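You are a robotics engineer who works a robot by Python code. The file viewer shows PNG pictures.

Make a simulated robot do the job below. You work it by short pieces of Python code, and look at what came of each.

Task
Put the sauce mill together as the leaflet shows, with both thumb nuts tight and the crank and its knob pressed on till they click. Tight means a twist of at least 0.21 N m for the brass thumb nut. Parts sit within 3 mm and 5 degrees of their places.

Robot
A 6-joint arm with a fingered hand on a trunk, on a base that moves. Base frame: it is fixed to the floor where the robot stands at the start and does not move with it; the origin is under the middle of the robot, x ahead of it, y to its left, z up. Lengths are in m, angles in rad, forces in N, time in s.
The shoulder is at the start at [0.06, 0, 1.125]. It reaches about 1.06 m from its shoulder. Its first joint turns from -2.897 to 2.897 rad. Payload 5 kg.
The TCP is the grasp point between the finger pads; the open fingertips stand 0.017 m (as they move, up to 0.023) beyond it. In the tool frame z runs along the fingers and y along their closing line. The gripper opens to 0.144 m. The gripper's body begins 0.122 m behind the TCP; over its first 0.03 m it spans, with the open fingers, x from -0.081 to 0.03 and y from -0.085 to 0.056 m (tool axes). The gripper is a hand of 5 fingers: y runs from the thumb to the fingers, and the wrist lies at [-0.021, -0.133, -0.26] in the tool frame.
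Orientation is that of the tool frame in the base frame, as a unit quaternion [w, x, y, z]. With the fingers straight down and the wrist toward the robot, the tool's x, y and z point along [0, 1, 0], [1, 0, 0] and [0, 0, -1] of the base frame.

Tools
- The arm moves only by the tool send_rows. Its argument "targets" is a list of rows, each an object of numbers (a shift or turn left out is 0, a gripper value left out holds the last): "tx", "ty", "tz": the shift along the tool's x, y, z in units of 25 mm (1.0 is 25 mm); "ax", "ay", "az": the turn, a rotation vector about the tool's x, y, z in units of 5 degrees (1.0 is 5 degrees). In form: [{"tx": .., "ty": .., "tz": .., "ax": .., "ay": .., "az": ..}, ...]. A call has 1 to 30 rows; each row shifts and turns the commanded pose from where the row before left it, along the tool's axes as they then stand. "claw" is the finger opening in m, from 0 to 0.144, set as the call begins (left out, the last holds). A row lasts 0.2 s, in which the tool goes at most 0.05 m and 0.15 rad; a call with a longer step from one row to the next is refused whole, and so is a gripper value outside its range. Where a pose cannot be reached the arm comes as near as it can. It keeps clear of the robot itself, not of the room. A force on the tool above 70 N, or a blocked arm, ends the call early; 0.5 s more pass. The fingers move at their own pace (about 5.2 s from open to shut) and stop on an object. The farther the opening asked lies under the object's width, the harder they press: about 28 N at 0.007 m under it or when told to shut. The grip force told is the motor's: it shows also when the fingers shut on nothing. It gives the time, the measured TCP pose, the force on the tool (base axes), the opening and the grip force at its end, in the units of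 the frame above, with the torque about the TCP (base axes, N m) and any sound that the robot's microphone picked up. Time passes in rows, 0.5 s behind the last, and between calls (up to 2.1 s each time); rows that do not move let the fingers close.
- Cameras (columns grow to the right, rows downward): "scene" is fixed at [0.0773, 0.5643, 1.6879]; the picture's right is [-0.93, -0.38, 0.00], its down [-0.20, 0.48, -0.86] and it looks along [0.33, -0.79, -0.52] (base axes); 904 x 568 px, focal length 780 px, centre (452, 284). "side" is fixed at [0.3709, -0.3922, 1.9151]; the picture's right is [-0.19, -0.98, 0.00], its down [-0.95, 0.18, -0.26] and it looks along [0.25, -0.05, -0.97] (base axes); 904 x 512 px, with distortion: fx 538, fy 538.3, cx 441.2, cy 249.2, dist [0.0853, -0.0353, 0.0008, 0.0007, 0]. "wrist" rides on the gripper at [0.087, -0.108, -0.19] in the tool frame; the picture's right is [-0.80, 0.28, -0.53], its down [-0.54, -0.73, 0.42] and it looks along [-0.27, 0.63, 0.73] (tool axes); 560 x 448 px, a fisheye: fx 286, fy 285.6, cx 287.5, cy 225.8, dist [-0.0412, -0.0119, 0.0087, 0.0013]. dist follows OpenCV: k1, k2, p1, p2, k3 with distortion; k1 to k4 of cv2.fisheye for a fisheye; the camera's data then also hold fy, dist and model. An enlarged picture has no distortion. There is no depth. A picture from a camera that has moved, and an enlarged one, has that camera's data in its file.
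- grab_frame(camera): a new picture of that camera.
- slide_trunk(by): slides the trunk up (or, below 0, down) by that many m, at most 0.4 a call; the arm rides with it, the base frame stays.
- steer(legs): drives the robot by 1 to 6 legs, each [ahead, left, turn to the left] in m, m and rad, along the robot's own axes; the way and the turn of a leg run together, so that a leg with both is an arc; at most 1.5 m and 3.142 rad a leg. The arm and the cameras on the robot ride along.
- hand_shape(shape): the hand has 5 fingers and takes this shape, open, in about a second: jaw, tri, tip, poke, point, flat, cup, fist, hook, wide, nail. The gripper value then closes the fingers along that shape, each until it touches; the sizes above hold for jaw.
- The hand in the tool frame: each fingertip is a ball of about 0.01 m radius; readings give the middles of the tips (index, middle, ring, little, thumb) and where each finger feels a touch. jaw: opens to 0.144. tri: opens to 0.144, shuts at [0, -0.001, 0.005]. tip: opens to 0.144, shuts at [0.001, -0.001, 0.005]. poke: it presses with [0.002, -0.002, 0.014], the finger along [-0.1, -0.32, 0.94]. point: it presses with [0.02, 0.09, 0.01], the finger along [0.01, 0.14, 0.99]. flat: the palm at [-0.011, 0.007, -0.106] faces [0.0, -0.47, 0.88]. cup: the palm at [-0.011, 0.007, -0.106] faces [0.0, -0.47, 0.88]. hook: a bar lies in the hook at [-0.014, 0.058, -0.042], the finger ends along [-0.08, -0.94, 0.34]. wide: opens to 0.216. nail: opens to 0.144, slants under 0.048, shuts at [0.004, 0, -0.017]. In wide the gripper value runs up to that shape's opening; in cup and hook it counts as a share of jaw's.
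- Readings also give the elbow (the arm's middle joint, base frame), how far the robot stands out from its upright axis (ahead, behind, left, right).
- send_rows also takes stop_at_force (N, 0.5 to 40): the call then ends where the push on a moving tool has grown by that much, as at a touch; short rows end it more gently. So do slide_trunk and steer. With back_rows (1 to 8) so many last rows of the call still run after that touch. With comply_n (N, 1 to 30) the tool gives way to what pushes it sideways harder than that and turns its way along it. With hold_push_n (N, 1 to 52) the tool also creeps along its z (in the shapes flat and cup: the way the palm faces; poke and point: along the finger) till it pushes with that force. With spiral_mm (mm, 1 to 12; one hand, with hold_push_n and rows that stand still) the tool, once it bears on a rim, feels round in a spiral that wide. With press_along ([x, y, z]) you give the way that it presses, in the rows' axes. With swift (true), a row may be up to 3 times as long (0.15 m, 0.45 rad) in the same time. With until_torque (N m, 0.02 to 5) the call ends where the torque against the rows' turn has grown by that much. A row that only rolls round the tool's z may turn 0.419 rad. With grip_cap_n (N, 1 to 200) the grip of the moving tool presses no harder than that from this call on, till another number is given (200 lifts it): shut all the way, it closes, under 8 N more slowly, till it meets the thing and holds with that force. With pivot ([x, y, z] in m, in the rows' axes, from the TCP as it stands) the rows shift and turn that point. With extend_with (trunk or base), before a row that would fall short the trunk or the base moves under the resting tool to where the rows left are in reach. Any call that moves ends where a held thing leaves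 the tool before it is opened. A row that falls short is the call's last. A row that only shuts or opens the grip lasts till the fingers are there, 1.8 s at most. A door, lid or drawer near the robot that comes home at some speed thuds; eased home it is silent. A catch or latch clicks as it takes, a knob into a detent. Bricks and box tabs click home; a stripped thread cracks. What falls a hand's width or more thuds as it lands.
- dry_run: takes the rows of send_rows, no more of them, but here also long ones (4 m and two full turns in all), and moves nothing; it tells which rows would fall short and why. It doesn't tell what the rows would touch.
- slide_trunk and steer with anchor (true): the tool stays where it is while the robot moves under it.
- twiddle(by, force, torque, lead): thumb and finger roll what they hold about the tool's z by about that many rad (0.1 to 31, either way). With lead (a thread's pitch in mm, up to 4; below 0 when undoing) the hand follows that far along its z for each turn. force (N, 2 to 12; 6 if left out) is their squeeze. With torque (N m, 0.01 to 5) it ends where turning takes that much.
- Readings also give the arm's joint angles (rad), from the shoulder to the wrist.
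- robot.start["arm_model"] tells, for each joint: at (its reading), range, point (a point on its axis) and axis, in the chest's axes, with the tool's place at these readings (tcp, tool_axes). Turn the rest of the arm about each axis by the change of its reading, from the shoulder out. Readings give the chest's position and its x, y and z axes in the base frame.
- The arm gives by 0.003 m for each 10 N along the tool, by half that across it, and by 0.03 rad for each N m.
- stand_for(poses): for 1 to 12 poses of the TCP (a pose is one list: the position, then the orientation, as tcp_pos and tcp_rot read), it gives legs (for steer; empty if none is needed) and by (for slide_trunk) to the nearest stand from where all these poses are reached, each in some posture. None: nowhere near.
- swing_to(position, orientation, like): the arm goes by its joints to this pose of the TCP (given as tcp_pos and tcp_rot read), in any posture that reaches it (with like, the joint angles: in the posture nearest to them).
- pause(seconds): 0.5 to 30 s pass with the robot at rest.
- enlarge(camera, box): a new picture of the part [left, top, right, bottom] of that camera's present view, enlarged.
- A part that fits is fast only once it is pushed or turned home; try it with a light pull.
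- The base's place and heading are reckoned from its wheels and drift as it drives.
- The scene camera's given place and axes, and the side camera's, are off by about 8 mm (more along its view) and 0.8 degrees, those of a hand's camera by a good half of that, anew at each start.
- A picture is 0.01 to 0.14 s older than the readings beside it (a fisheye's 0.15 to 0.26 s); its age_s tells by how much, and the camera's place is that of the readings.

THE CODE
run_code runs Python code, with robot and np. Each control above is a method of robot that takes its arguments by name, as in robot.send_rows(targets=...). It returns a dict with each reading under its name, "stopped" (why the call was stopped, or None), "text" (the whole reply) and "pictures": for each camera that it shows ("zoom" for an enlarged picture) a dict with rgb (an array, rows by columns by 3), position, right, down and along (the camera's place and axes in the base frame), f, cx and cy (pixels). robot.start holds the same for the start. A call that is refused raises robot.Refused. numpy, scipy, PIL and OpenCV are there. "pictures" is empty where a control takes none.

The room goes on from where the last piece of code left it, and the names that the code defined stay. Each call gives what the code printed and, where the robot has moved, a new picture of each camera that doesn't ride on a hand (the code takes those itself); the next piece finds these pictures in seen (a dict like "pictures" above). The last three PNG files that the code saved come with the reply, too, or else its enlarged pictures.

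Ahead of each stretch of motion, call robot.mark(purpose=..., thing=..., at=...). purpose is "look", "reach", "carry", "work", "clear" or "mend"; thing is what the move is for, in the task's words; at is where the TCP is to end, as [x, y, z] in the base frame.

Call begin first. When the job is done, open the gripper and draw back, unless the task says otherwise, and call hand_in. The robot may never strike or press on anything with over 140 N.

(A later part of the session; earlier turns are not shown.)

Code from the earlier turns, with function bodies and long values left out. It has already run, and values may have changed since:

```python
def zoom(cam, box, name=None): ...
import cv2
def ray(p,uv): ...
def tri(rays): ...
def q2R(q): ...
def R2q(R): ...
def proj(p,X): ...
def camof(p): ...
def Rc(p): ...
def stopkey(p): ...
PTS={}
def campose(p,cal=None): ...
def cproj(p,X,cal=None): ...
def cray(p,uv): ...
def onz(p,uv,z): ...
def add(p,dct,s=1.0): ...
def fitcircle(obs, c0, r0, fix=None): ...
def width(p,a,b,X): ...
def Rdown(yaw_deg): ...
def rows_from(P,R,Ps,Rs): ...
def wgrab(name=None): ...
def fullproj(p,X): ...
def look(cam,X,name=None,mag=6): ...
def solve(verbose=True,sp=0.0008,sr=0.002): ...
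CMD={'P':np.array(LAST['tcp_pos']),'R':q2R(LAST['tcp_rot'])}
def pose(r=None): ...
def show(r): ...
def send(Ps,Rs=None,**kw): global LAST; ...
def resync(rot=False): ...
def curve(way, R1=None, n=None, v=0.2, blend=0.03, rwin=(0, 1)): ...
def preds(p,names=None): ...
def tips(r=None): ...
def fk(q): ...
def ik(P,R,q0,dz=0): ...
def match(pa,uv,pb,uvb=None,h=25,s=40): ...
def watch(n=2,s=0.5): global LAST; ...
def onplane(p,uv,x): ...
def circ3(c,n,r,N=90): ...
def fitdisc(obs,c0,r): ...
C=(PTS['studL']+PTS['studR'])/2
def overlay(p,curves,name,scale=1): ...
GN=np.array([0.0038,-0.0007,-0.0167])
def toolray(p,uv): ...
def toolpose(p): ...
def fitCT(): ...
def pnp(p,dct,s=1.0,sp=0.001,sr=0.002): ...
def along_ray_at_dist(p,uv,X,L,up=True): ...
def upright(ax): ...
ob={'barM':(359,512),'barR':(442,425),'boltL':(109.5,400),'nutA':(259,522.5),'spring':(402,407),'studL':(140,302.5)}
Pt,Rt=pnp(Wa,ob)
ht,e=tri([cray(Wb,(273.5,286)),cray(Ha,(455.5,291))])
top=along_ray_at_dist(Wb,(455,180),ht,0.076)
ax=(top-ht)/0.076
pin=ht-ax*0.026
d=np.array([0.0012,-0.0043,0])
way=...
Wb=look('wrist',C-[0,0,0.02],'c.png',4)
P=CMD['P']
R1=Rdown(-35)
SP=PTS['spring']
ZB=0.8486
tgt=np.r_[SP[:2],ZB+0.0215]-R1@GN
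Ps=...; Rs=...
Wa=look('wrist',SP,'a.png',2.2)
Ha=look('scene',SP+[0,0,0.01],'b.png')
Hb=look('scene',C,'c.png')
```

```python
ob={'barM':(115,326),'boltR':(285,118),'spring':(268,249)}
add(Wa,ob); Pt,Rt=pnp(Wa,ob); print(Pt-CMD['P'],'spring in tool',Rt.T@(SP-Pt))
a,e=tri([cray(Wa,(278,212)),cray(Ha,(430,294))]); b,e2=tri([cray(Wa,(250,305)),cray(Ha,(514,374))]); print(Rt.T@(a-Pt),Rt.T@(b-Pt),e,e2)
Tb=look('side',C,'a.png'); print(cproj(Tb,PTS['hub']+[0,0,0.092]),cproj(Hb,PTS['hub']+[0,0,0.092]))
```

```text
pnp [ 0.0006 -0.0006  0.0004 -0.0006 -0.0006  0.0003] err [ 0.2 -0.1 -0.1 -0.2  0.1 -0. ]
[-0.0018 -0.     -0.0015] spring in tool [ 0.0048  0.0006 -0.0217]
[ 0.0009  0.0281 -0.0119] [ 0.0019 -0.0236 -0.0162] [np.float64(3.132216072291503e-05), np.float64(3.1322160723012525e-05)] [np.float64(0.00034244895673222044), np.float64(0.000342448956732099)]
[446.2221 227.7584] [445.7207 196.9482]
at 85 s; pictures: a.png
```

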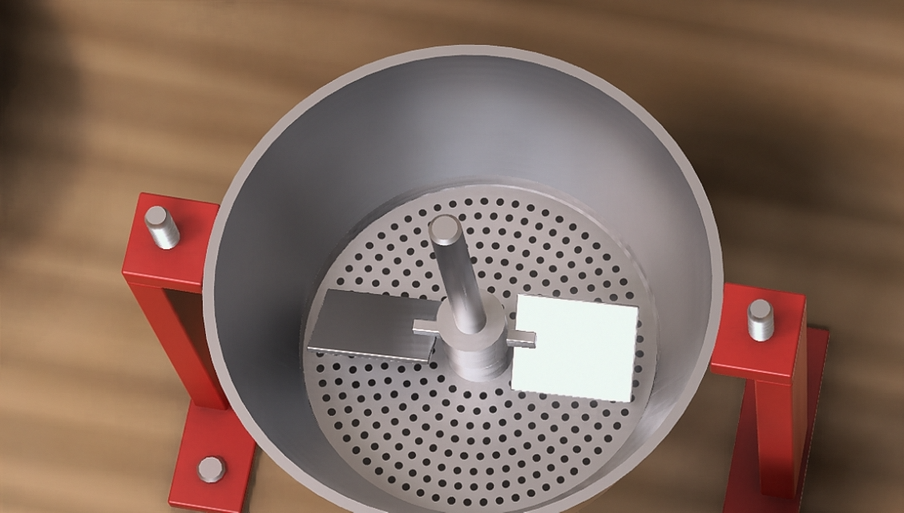

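```python
PTS['shaft']=tri([cray(Tb,(444.3,229)),cray(Hb,(446,198))])[0]; print(PTS['shaft'])
CMD['P']=Pt.copy(); tgt=CMD['P']+CMD['R']@[0.0012,0.0018,0.0022]
r=send([CMD['P']*0.4+tgt*0.6]+[tgt]*4,claw=0.0,grip_cap_n=5)
watch(1)
Wa=look('wrist',SP,'a.png',5); Ha=look('scene',SP+[0,0,0.01],'b.png')
```

```text
[ 0.7551 -0.358   1.0177]
t: 86.8 | tcp_pos: [0.6004, -0.3799, 0.852] | tcp_rot: [-0.002, 0.888, 0.461, -0.002] | ft_force: [-0.3, 0.0, -0.7] | mean force: [0.16, 0.11, 0.26] | moment: [0.03, -0.02, 0.02] | grip_width: 0.0144 | grip_force: 4.5 | shape: nail | fingertips: [[0.0043, 0.0162, -0.0171], [-0.0121, -0.0049, -0.0753], [-0.0345, -0.0099, -0.085], [-0.0509, -0.0117, -0.0937], [0.0031, -0.0191, -0.0179]] | touch: [[0.0036, 0.0079, -0.0169], -, -, -, [0.0049, -0.0099, -0.0183]] | joint angles: [0.276, 0.049, 0.0, 2.131, -0.654, 0.463, 0.66] | joints allow a turn about the tool's z of: [3.491, 0.0] | chest position: [0.0203, -0.2092, 0.9653]
  meas-cmd mm [-0.3  0.4 -0.7] rot deg [ 0.1   0.31 -0.13] stopped None
87.3 [0.6004, -0.3799, 0.8521] w 0.0135 gf 5.1 [0.0042, 0.0149, -0.0157] [0.0031, -0.0191, -0.0179] mid [-0.0127, -0.0035, -0.0794] touch [[0.0019, 0.007, -0.016], None, None, None, [0.0049, -0.0099, -0.0173]] F [0.24, 0.14, 0.02] [0.01, 0.0, 0.03]
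at 87 s; pictures: scene, side, a.png, b.png
```

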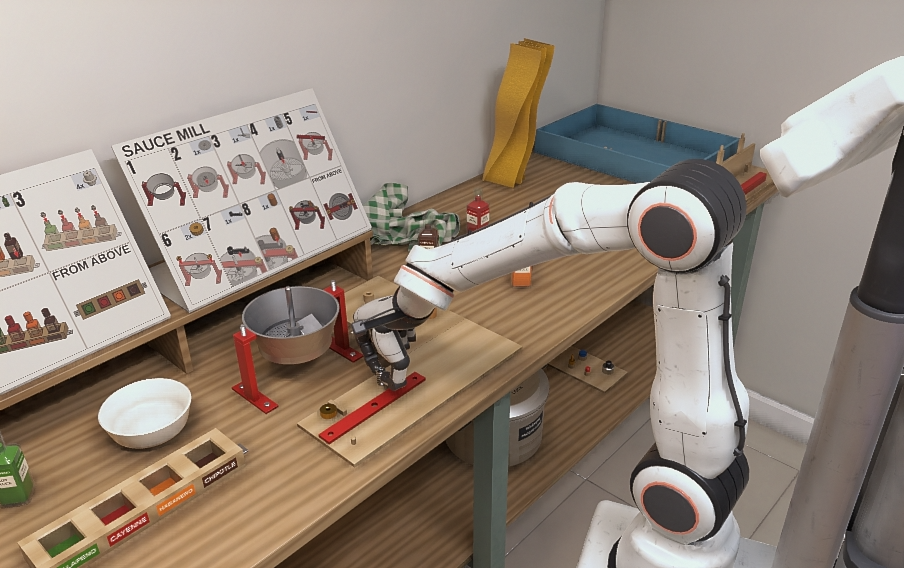

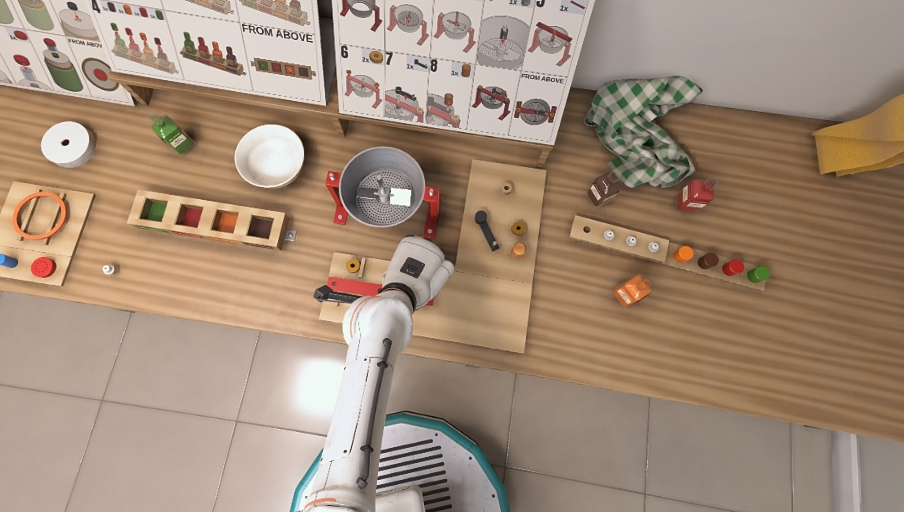

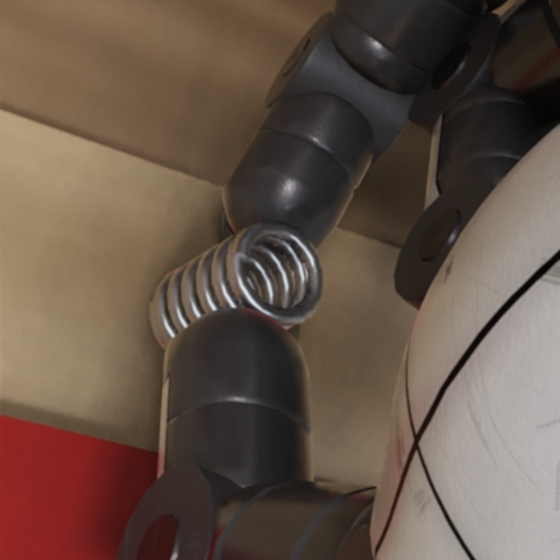

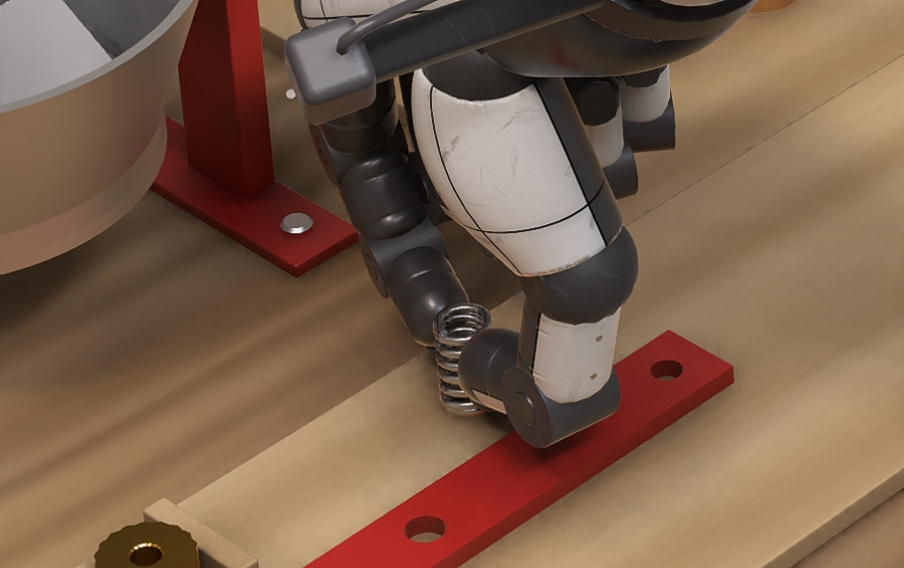

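```python
bt=CMD['R'].T@(np.r_[SP[:2],ZB]-CMD['P']); print(bt)
R1=Rdown(-15); SH=PTS['shaft']
tgt=SH+[0,0,0.008]-R1@bt
robot.mark(purpose='carry',thing='spring',at=[float(tgt[0]),float(tgt[1]),0.947])
P=CMD['P']
Ps,Rs=curve([np.r_[P[:2]+[-0.004,0],1.06],np.r_[tgt[:2],1.06],tgt],R1,blend=[0.07,0.025],n=20,rwin=(0.35,0.9))
r=send(Ps,Rs)
Wa=look('wrist',SH,'a.png',2); Wb=look('wrist',SH+[0,0,0.01],'b.png',5); Ha=look('scene',SH,'c.png')
print(preds(Wa),preds(Wb))
```

```text
[ 0.0037 -0.0011  0.0041]
t: 91.5 | tcp_pos: [0.756, -0.3631, 1.0302] | tcp_rot: [0.0, 0.793, 0.609, 0.001] | ft_force: [-0.2, -0.6, -0.3] | moment: [0.02, 0.01, 0.01] | grip_width: 0.0135 | grip_force: 4.9 | shape: nail | fingertips: [[0.0042, 0.0149, -0.0157], [-0.0127, -0.0035, -0.0794], [-0.0363, -0.0074, -0.0913], [-0.0517, -0.0092, -0.0978], [0.0031, -0.0191, -0.0179]] | touch: [[0.0028, 0.0085, -0.0162], -, -, -, [0.0048, -0.0098, -0.018]] | joint angles: [0.257, 0.311, 0.0, 1.353, -0.262, 0.97, -0.248] | joints allow a turn about the tool's z of: [1.571, -1.222] | chest position: [0.0207, -0.2093, 0.9653]
  meas-cmd mm [ 0.9 -1.3  0.4] rot deg [ 0.07 -0.09  0.05] stopped None
{'barM': (77, 545), 'boltL': (81, 251), 'boltR': (270, 368), 'corner1': (3, 350), 'corner3': (463, 312), 'crank_hub': (379, 373), 'crank_pin': (394, 454), 'hole': (514, 456), 'knob_top': (441, 487), 'nutA': (36, 424), 'nutB': (429, 421), 'shaft_top': (490, 317), 'spring': (194, 508), 'studL': (151, 150), 'studR': (381, 313), 'hub': (237, 258), 'shaft': (297, 227)} {'hub': (60, 383), 'shaft': (257, 281)}
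at 92 s; pictures: scene, side, a.png, b.png, c.png
```

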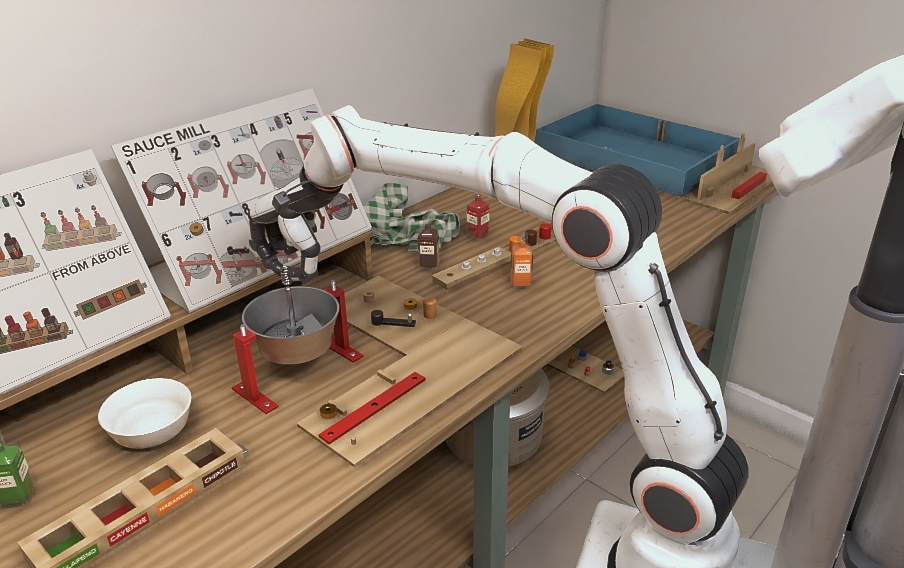

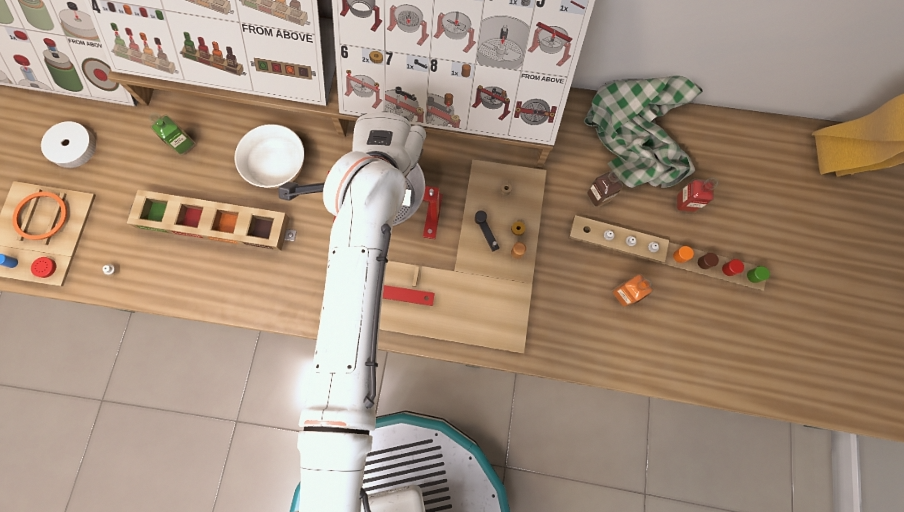

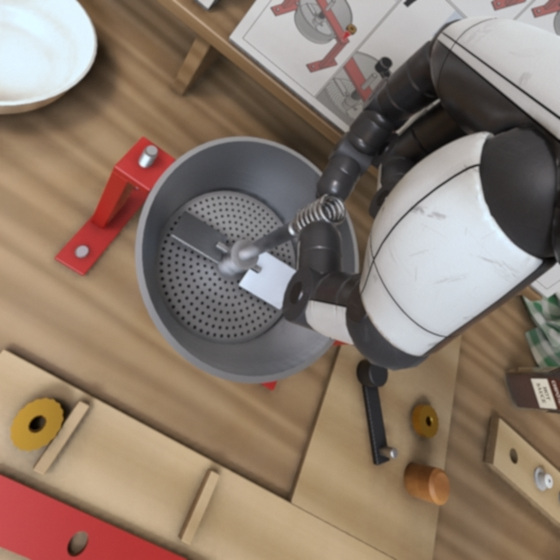

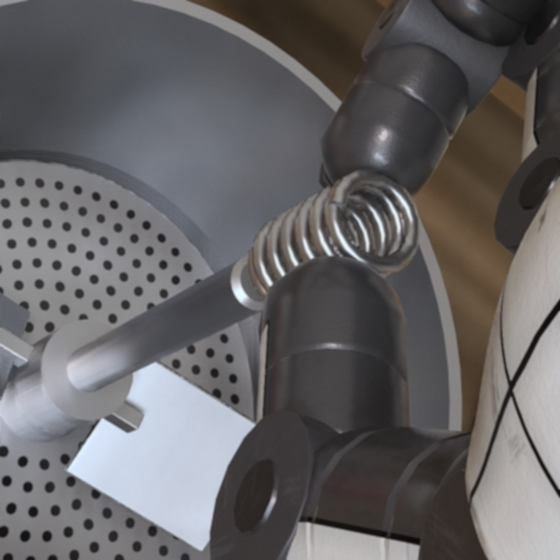

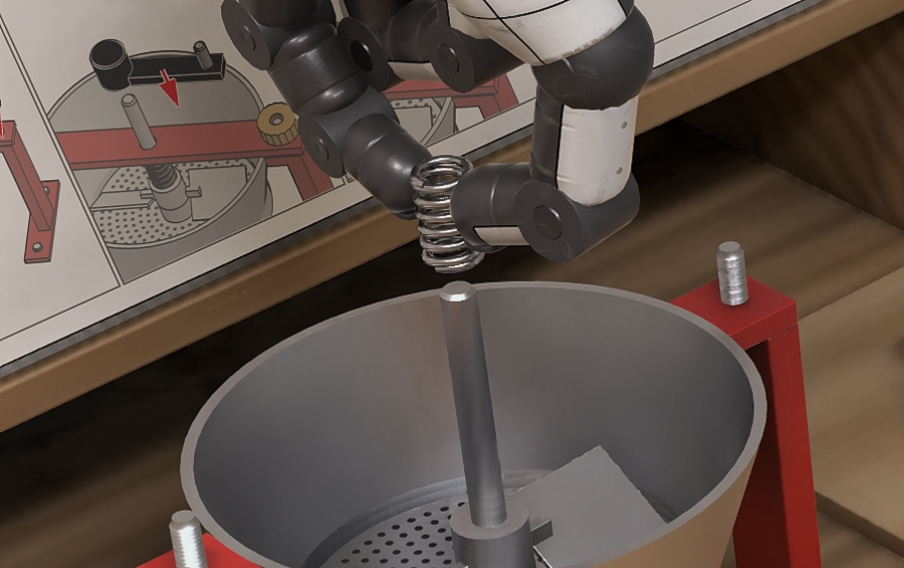

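```python
ob={'barM':(77.5,543),'boltL':(81.5,251),'crank_pin':(393.5,453.5),'hole':(514,456),'nutA':(37,423.5),'nutB':(429,421),'studL':(151.5,151)}
add(Wa,ob); Pt,Rt=pnp(Wa,ob); print(Pt-CMD['P'])
top,e=tri([cray(Wb,(374,223)),cray(Ha,(442.5,174))]); print(top,e)
bot,e=tri([cray(Wb,(291,264)),cray(Ha,(452.5,254))]); print(bot,e)
ax=(top-bot)/np.linalg.norm(top-bot); print(np.degrees(ax[:2]),np.linalg.norm(top-bot),SH-bot)
cs=[circ3(top,ax,0.0083,24),circ3(bot,ax,0.0083,24),circ3(SH-[0,0,0.0012],[0,0,1],0.005,20),circ3(PTS['hub']+[0,0,0.016],[0,0,1],0.011,30)]
def crop(p,X,half=100,scale=4):
    c=cproj(p,X); h,w=p['rgb'].shape[:2]; l=int(np.clip(c[0]-half,0,w-2*half)); t=int(np.clip(c[1]-half,0,h-2*half))
    q=dict(p); q['rgb']=cv2.resize(p['rgb'][t:t+2*half,l:l+2*half],None,fx=scale,fy=scale,interpolation=cv2.INTER_CUBIC)
    q['f']=p['f']*scale; q['cx']=(p['cx']-l)*scale; q['cy']=(p['cy']-t)*scale; return q
overlay(crop(Wb,bot,200,2),cs,'a.png'); overlay(crop(Ha,bot,110,4),cs,'b.png')
```

```text
pnp [-0.0001  0.0002  0.0009  0.0007  0.0007  0.0006] err [ 0.1  0.9  0.6 -0.1  0.7 -0.3 -0.6 -0.3 -0.1  0.1 -0.4  0.3 -0.2 -1. ]
[ 0.0006 -0.0006  0.0019]
[ 0.7554 -0.3588  1.0534] [np.float64(5.907300383385504e-05), np.float64(5.907300383376138e-05)]
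[ 0.7555 -0.3585  1.0283] [np.float64(6.382291765860438e-05), np.float64(6.382291765871688e-05)]
[-0.2498 -0.7367] 0.025142165934143194 [-0.0005  0.0005 -0.0106]
at 92 s; pictures: a.png, b.png
```

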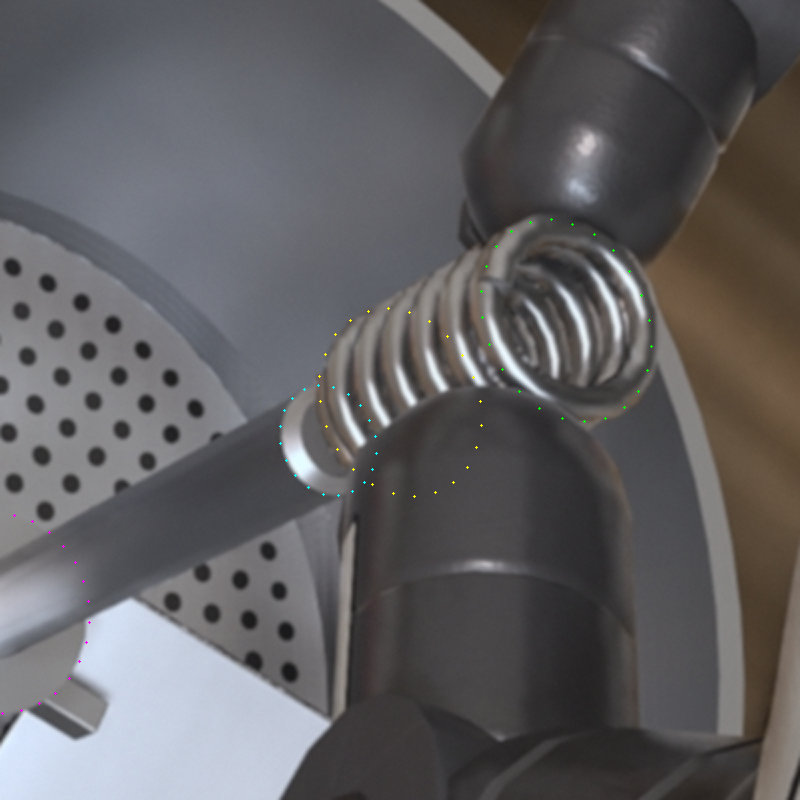

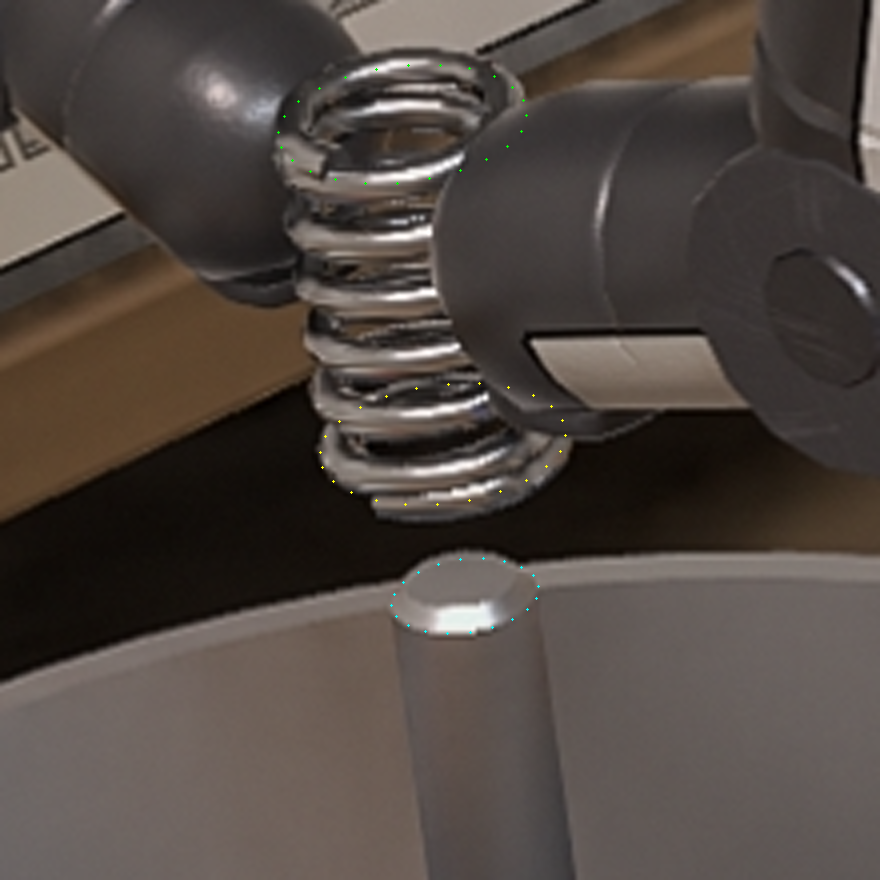

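```python
CMD['P']=Pt.copy(); P=CMD['P']+[-0.0005,0.0005,0]
zs=[0.002,0.005,0.008,0.011,0.014,0.018]+list(np.linspace(0.023,0.078,12))+[0.081,0.083]
r=send([P+[0.0003*z/0.083,-0.0005*z/0.083,-z] for z in zs],stop_at_force=3)
Wb=look('wrist',SH-[0,0,0.04],'b.png',4); Ha=look('scene',C,'c.png')
```

```text
t: 95.9 | tcp_pos: [0.7568, -0.3619, 0.9463] | tcp_rot: [0.0, 0.793, 0.609, 0.001] | ft_force: [-0.4, -0.8, 0.1] | moment: [-0.01, 0.02, 0.0] | grip_width: 0.0135 | grip_force: 5.0 | shape: nail | fingertips: [[0.0042, 0.0149, -0.0157], [-0.0127, -0.0035, -0.0794], [-0.0363, -0.0074, -0.0913], [-0.0517, -0.0092, -0.0978], [0.0031, -0.0191, -0.0179]] | touch: [[0.0033, 0.0074, -0.0165], -, -, -, [0.0044, -0.01, -0.0186]] | joint angles: [0.255, 0.335, 0.0, 1.52, -0.199, 0.742, -0.178] | joints allow a turn about the tool's z of: [1.745, -1.571] | chest position: [0.0206, -0.2106, 0.9649]
  meas-cmd mm [ 1.3  0.5 -2.4] rot deg [ 0.07 -0.09  0.05] stopped None
at 96 s; pictures: scene, side, b.png, c.png
```

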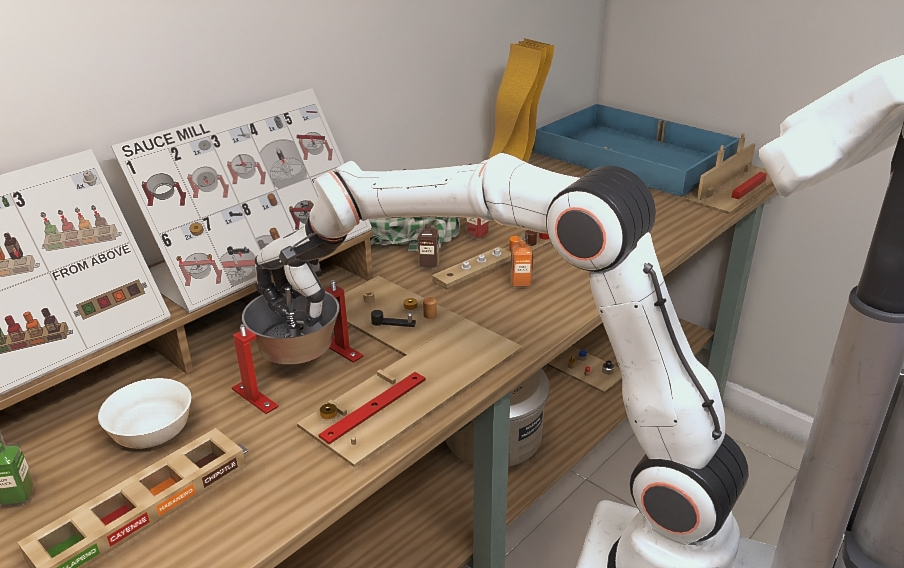

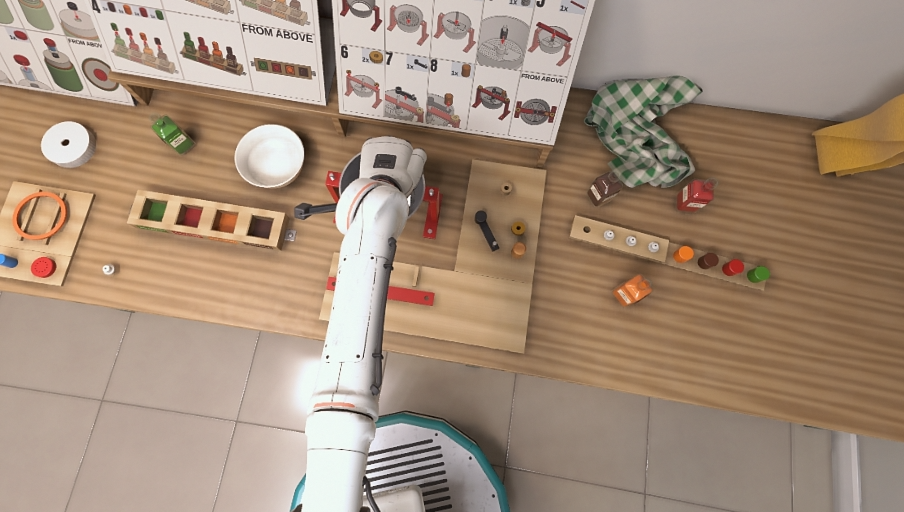

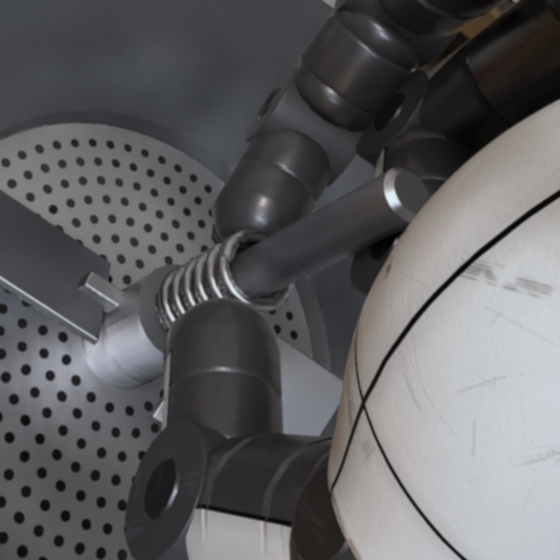

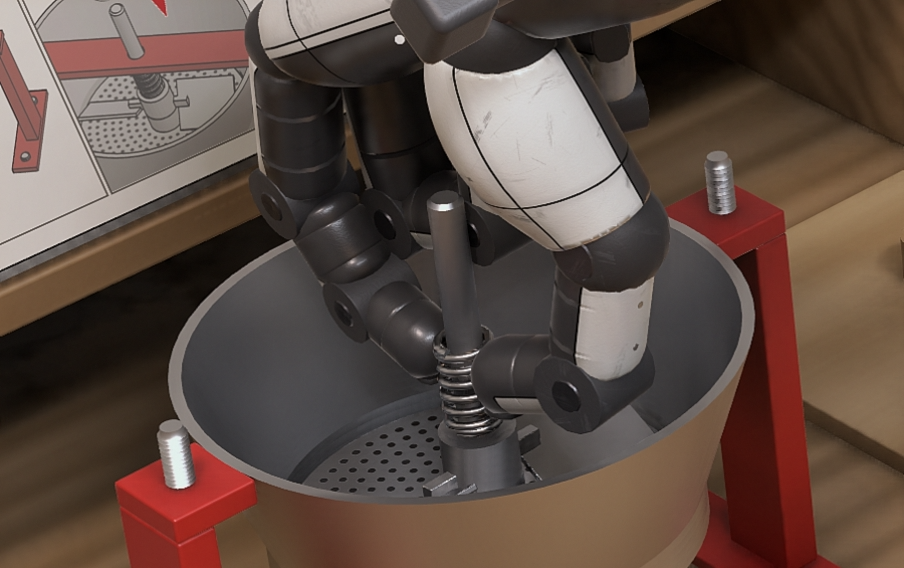

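```python
P=CMD['P']
robot.mark(purpose='clear',thing='spring',at=[float(P[0]),float(P[1]),1.03])
r=send([P],claw=0.028)
u=PTS['barL']-PTS['barR']; yb=np.degrees(np.arctan2(u[1],u[0]))-90; print(yb)
R1=Rdown(yb)
tgt=np.r_[PTS['barM'][:2],ZB+0.0125+0.006]-R1@np.array([0.0038,-0.001,-0.0167])
robot.mark(purpose='reach',thing='red cross bar',at=list(map(float,tgt-[0,0,0.006])))
Ps,Rs=curve([np.r_[P[:2]+[-0.0005,-0.002],1.055],np.r_[tgt[:2]+[-0.008,0],1.02],np.r_[tgt[:2],0.89],tgt],R1,blend=[0.03,0.06,0.03],n=21,rwin=(0.25,0.7))
r=send(Ps,Rs,claw=0.036)
Wa=look('wrist',PTS['barM']+[0.01,0.04,0],'a.png',1.8); Ha=look('scene',PTS['barM']+[0,0,0.01],'b.png')
print(preds(Wa),[cproj(Wa,t) for t in tips()],[cproj(Ha,t) for t in tips()])
```

```text
t: 97.5 | tcp_pos: [0.7569, -0.362, 0.9467] | tcp_rot: [0.0, 0.793, 0.609, 0.001] | ft_force: [0.6, 0.4, 0.1] | mean force: [0.01, -0.06, -0.21] | moment: [-0.02, -0.01, -0.01] | grip_width: 0.028 | grip_force: 0.3 | shape: nail | fingertips: [[0.0033, 0.0243, -0.0158], [-0.0123, -0.0066, -0.0682], [-0.0351, -0.0099, -0.0796], [-0.0523, -0.012, -0.0879], [0.0028, -0.0256, -0.0174]] | joint angles: [0.255, 0.335, 0.0, 1.52, -0.199, 0.742, -0.178] | joints allow a turn about the tool's z of: [1.745, -1.571] | chest position: [0.0206, -0.2106, 0.9649]
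  meas-cmd mm [ 1.4  0.4 -2. ] rot deg [ 0.07 -0.09  0.05] stopped None
-20.15445813765359
t: 102.1 | tcp_pos: [0.5823, -0.316, 0.8474] | tcp_rot: [-0.004, 0.819, 0.574, -0.001] | ft_force: [-1.2, 0.2, -0.4] | moment: [0.03, -0.02, -0.02] | grip_width: 0.0325 | grip_force: 0.0 | shape: nail | fingertips: [[0.0023, 0.0271, -0.0166], [-0.0118, -0.0057, -0.0675], [-0.0351, -0.0099, -0.0796], [-0.0523, -0.012, -0.0879], [0.0029, -0.0286, -0.0176]] | joint angles: [0.223, -0.033, 0.0, 2.239, -0.335, 0.356, 0.25] | joints allow a turn about the tool's z of: [0.0, 0.0] | chest position: [0.0198, -0.21, 0.9646]
  meas-cmd mm [-0.4  1.8 -3. ] rot deg [0.31 0.36 0.2 ] stopped None
{'barL': (262, 189), 'barM': (390, 268), 'barR': (491, 331), 'boltL': (328, 63), 'boltR': (489, 188), 'corner1': (289, 117), 'nutA': (338, 166), 'peg': (249, 253), 'spring': (479, 249), 'hub': (482, 50)} [array([408.0104, 231.0048]), array([384.6507, 303.6833])] [array([391.4481, 249.5266]), array([529.365 , 332.8708])]
at 102 s; pictures: scene, side, a.png, b.png
```

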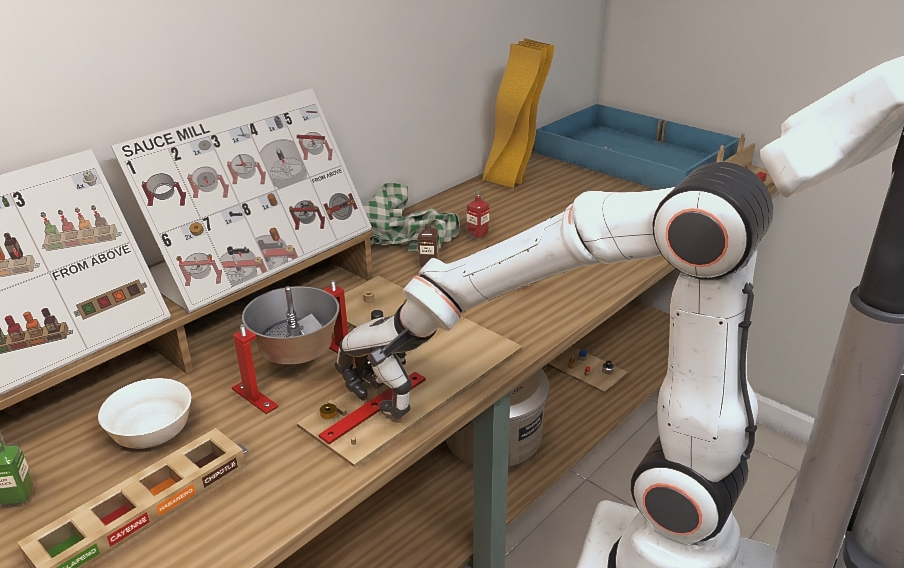

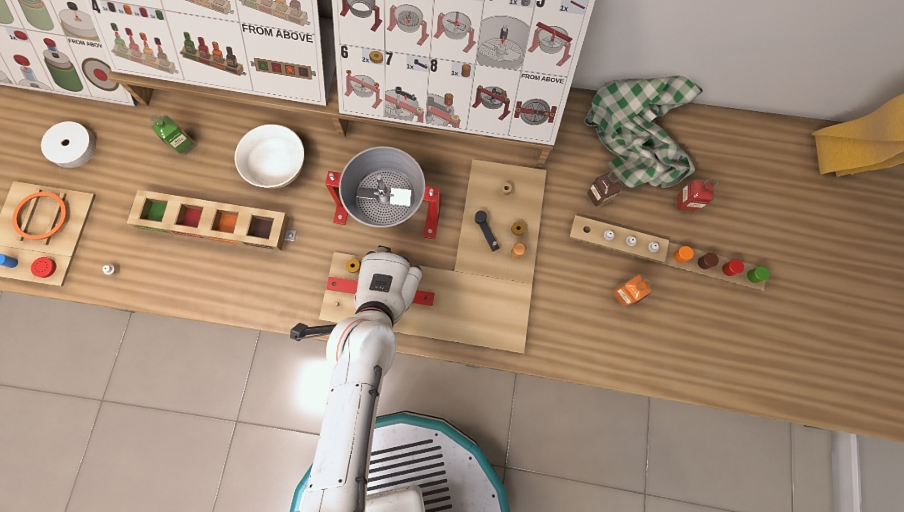

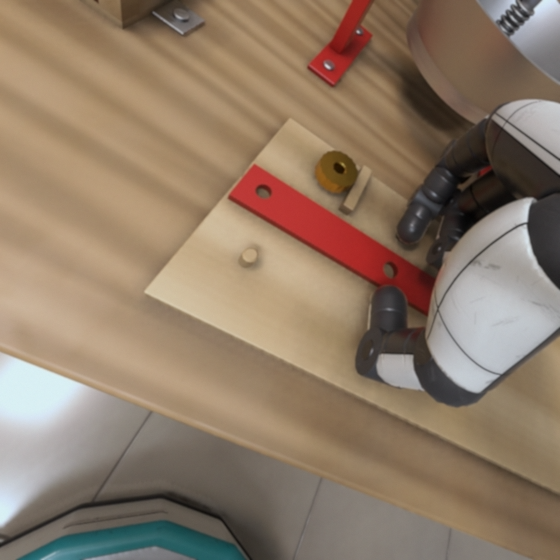

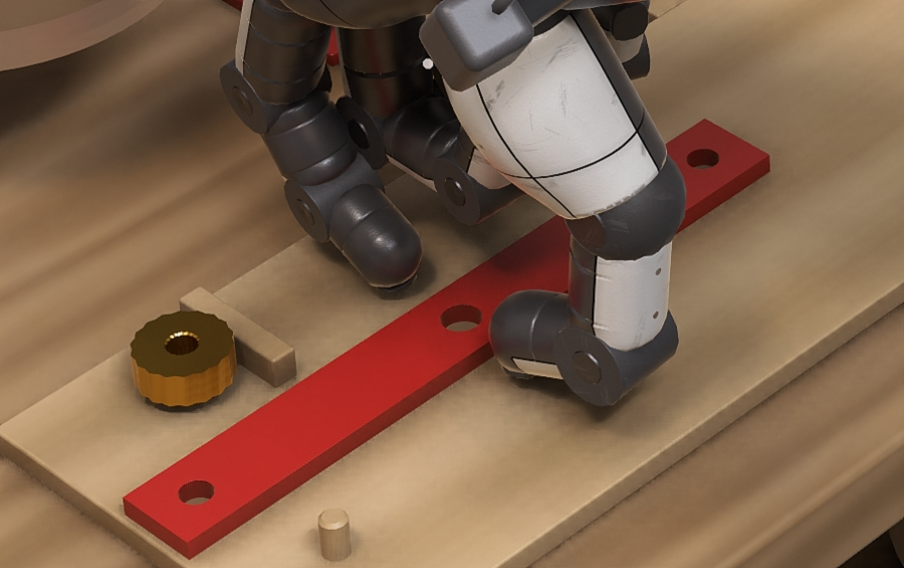

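```python
ob={'barL':(263,191),'barM':(390,270),'boltL':(329,65),'nutA':(339,167.5),'peg':(249.5,255),'corner1':(290,118)}
add(Wa,ob); Pt,Rt=pnp(Wa,ob); b=Rt.T@(PTS['barM']-Pt); print(Pt-CMD['P'],b)
CMD['P']=Pt.copy()
tgt=CMD['P']+CMD['R']@[b[0]-0.0038,b[1]+0.0008,0]; tgt[2]=ZB+0.0125-0.0167+0.0012
r=send([CMD['P']*0.4+tgt*0.6,tgt,tgt,tgt,tgt],hold_push_n=3)
print(r.get('touch'))
```

```text
pnp [ 0.0007  0.0004  0.0003  0.0002 -0.0007  0.001 ] err [-0.   0.1  0.2 -0.3 -0.  -0.6 -0.2  0.3  0.4 -0.2 -0.7  0.2]
[ 0.001   0.001  -0.0015] [ 0.0025 -0.0016 -0.0058]
t: 103.3 | tcp_pos: [0.5829, -0.3174, 0.8415] | tcp_rot: [-0.002, 0.819, 0.574, 0.001] | ft_force: [0.9, 1.1, 3.8] | mean force: [0.31, 0.78, 3.21] | moment: [-0.01, -0.11, 0.04] | grip_width: 0.0358 | grip_force: 0.1 | shape: nail | fingertips: [[0.0034, 0.0283, -0.0165], [-0.0118, -0.0057, -0.0675], [-0.0351, -0.0099, -0.0796], [-0.0523, -0.012, -0.0879], [0.0029, -0.0286, -0.0176]] | touch: [[0.0078, 0.0227, -0.0056], -, -, -, -] | joint angles: [0.225, -0.028, 0.0, 2.248, -0.34, 0.335, 0.265] | joints allow a turn about the tool's z of: [0.0, 0.0] | chest position: [0.0197, -0.2099, 0.9647]
  meas-cmd mm [ 0.4  0.3 -4.1] rot deg [0.25 0.04 0.2 ] stopped None
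[[0.0078, 0.0227, -0.0056], None, None, None, None]
at 103 s; pictures: scene, side
```

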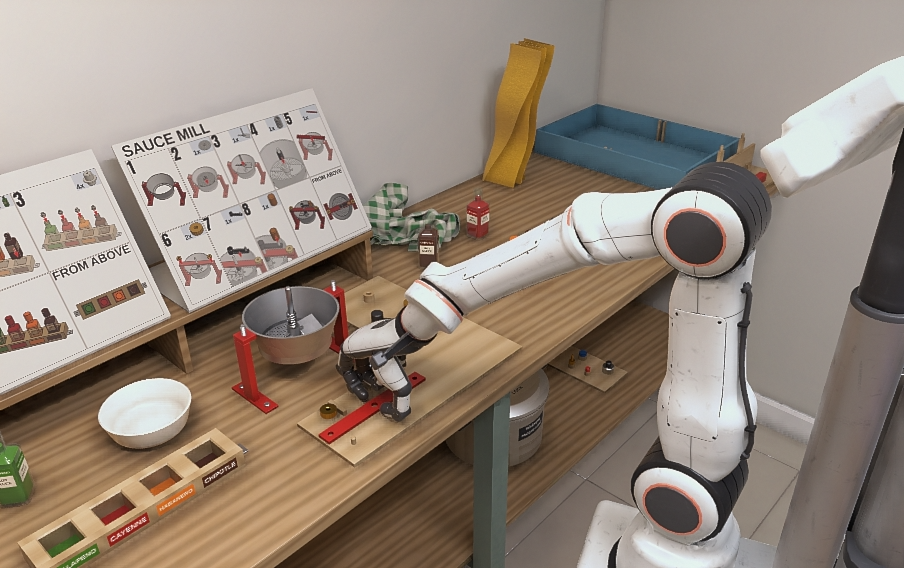

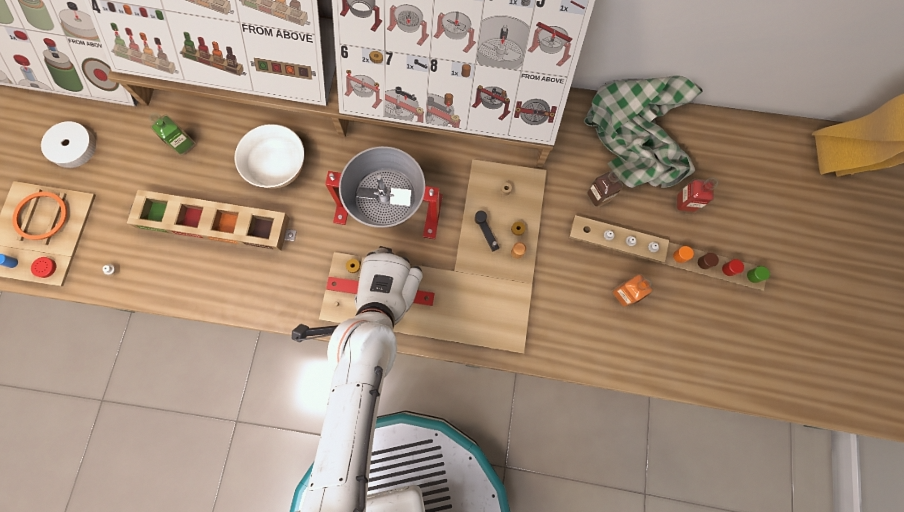

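```python
CMD['P'][2]=0.8422
r=send([CMD['P']]*5,claw=0.0,grip_cap_n=6,hold_push_n=3)
watch(1)
Wa=look('wrist',PTS['barM'],'a.png',5); Ha=look('scene',PTS['barM']+[0,0,0.01],'b.png')
```

```text
t: 105.5 | tcp_pos: [0.5824, -0.3179, 0.8418] | tcp_rot: [-0.003, 0.819, 0.574, 0.001] | ft_force: [2.2, 0.5, 2.0] | mean force: [0.66, 0.24, 2.92] | moment: [-0.04, -0.01, -0.01] | grip_width: 0.0195 | grip_force: 4.8 | shape: nail | fingertips: [[0.004, 0.0182, -0.0165], [-0.012, -0.0038, -0.0791], [-0.0353, -0.0081, -0.0893], [-0.0516, -0.009, -0.0955], [0.0032, -0.0218, -0.0181]] | touch: [[0.0031, 0.0117, -0.0094], -, -, -, [0.0002, -0.0141, -0.0103]] | joint angles: [0.227, -0.028, 0.0, 2.246, -0.337, 0.34, 0.258] | joints allow a turn about the tool's z of: [0.0, 0.0] | chest position: [0.0197, -0.2099, 0.9646]
  meas-cmd mm [-0.1 -0.2 -0.4] rot deg [0.35 0.1  0.2 ] stopped None
106.0 [0.5824, -0.3181, 0.8416] w 0.0195 gf 4.9 [0.004, 0.0182, -0.0165] [0.0032, -0.0218, -0.0181] mid [-0.012, -0.0038, -0.0791] touch [[0.0028, 0.0119, -0.0099], None, None, None, [0.0005, -0.0138, -0.0099]] F [0.97, 0.8, 2.3] [0.02, 0.0, -0.02]
at 106 s; pictures: scene, side, a.png, b.png
```

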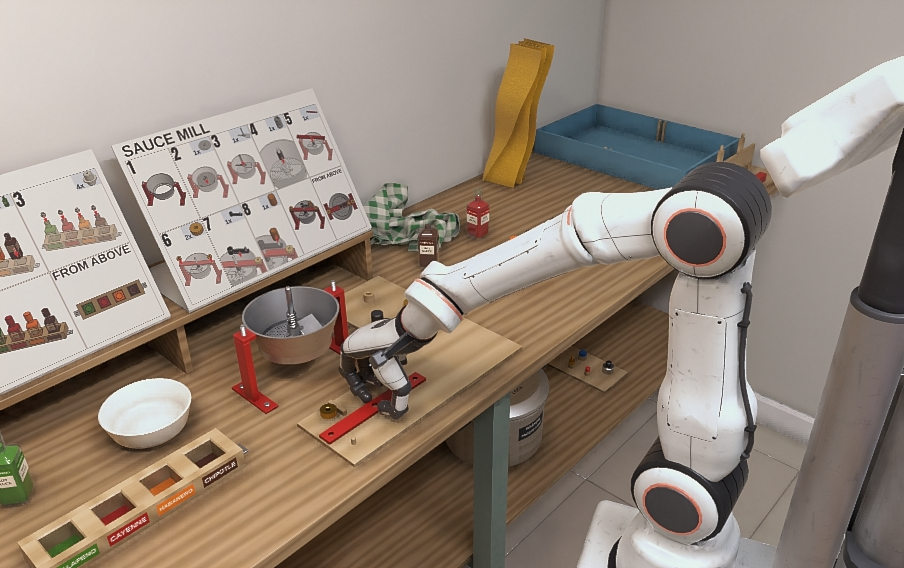

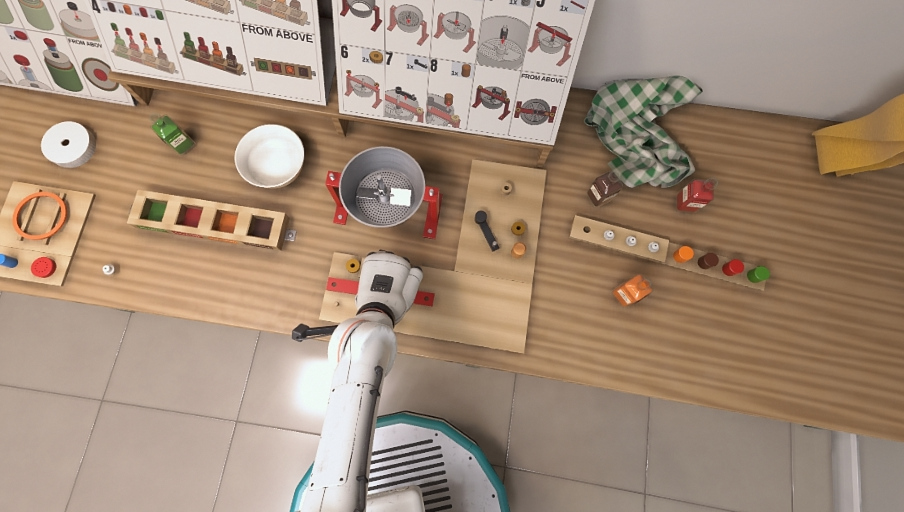

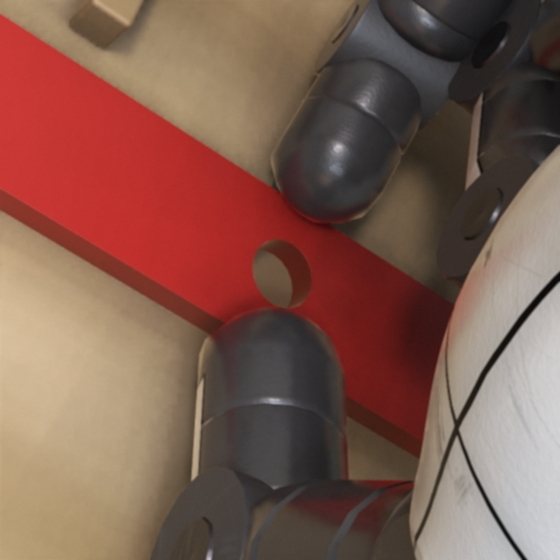

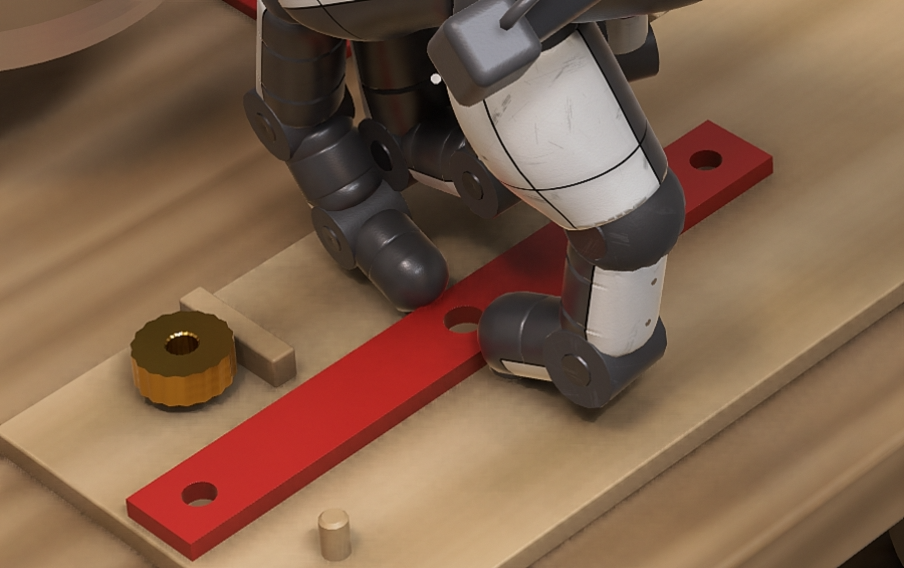

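```python
robot.mark(purpose='carry',thing='red cross bar',at=[0.755,-0.362,0.965])
P=CMD['P']
r=send([P+[0,0,z] for z in (0.002,0.005,0.009,0.013)])
watch(2)
Wa=look('wrist',PTS['barM']+[0.01,0.04,0],'a.png',2.2); Ha=look('scene',PTS['barM']+[0,0,0.01],'b.png')
```

```text
t: 107.8 | tcp_pos: [0.5837, -0.318, 0.8537] | tcp_rot: [-0.004, 0.819, 0.574, -0.001] | ft_force: [-0.2, 0.0, -1.4] | moment: [-0.03, -0.01, 0.0] | grip_width: 0.019 | grip_force: 6.3 | shape: nail | fingertips: [[0.004, 0.0182, -0.0165], [-0.0118, -0.0032, -0.0838], [-0.0366, -0.0054, -0.092], [-0.0531, -0.0082, -0.0999], [0.0032, -0.0218, -0.0181]] | touch: [[-0.0023, 0.0125, -0.0081], -, -, -, [-0.0023, -0.0137, -0.0072]] | joint angles: [0.225, -0.045, 0.0, 2.231, -0.323, 0.379, 0.223] | joints allow a turn about the tool's z of: [0.0, 0.0] | chest position: [0.0198, -0.21, 0.9646]
  meas-cmd mm [ 1.2 -0.3 -1.5] rot deg [0.31 0.36 0.2 ] stopped None
108.3 [0.5838, -0.3179, 0.8539] w 0.019 gf 5.9 [0.004, 0.0182, -0.0165] [0.0032, -0.0218, -0.0181] mid [-0.0118, -0.0032, -0.0838] touch [[-0.0019, 0.0115, -0.0082], None, None, None, [-0.0023, -0.0149, -0.0073]] F [-0.37, -0.36, -1.24] [-0.01, 0.0, -0.05] 
108.8 [0.5837, -0.3179, 0.8539] w 0.019 gf 6.4 [0.004, 0.0182, -0.0165] [0.0032, -0.0218, -0.0181] mid [-0.0118, -0.0032, -0.0838] touch [[-0.002, 0.0122, -0.0085], None, None, None, [-0.0021, -0.014, -0.0072]] F [0.21, -0.45, -0.61] [0.01, 0.0, -0.03]
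at 109 s; pictures: scene, side, a.png, b.png
```

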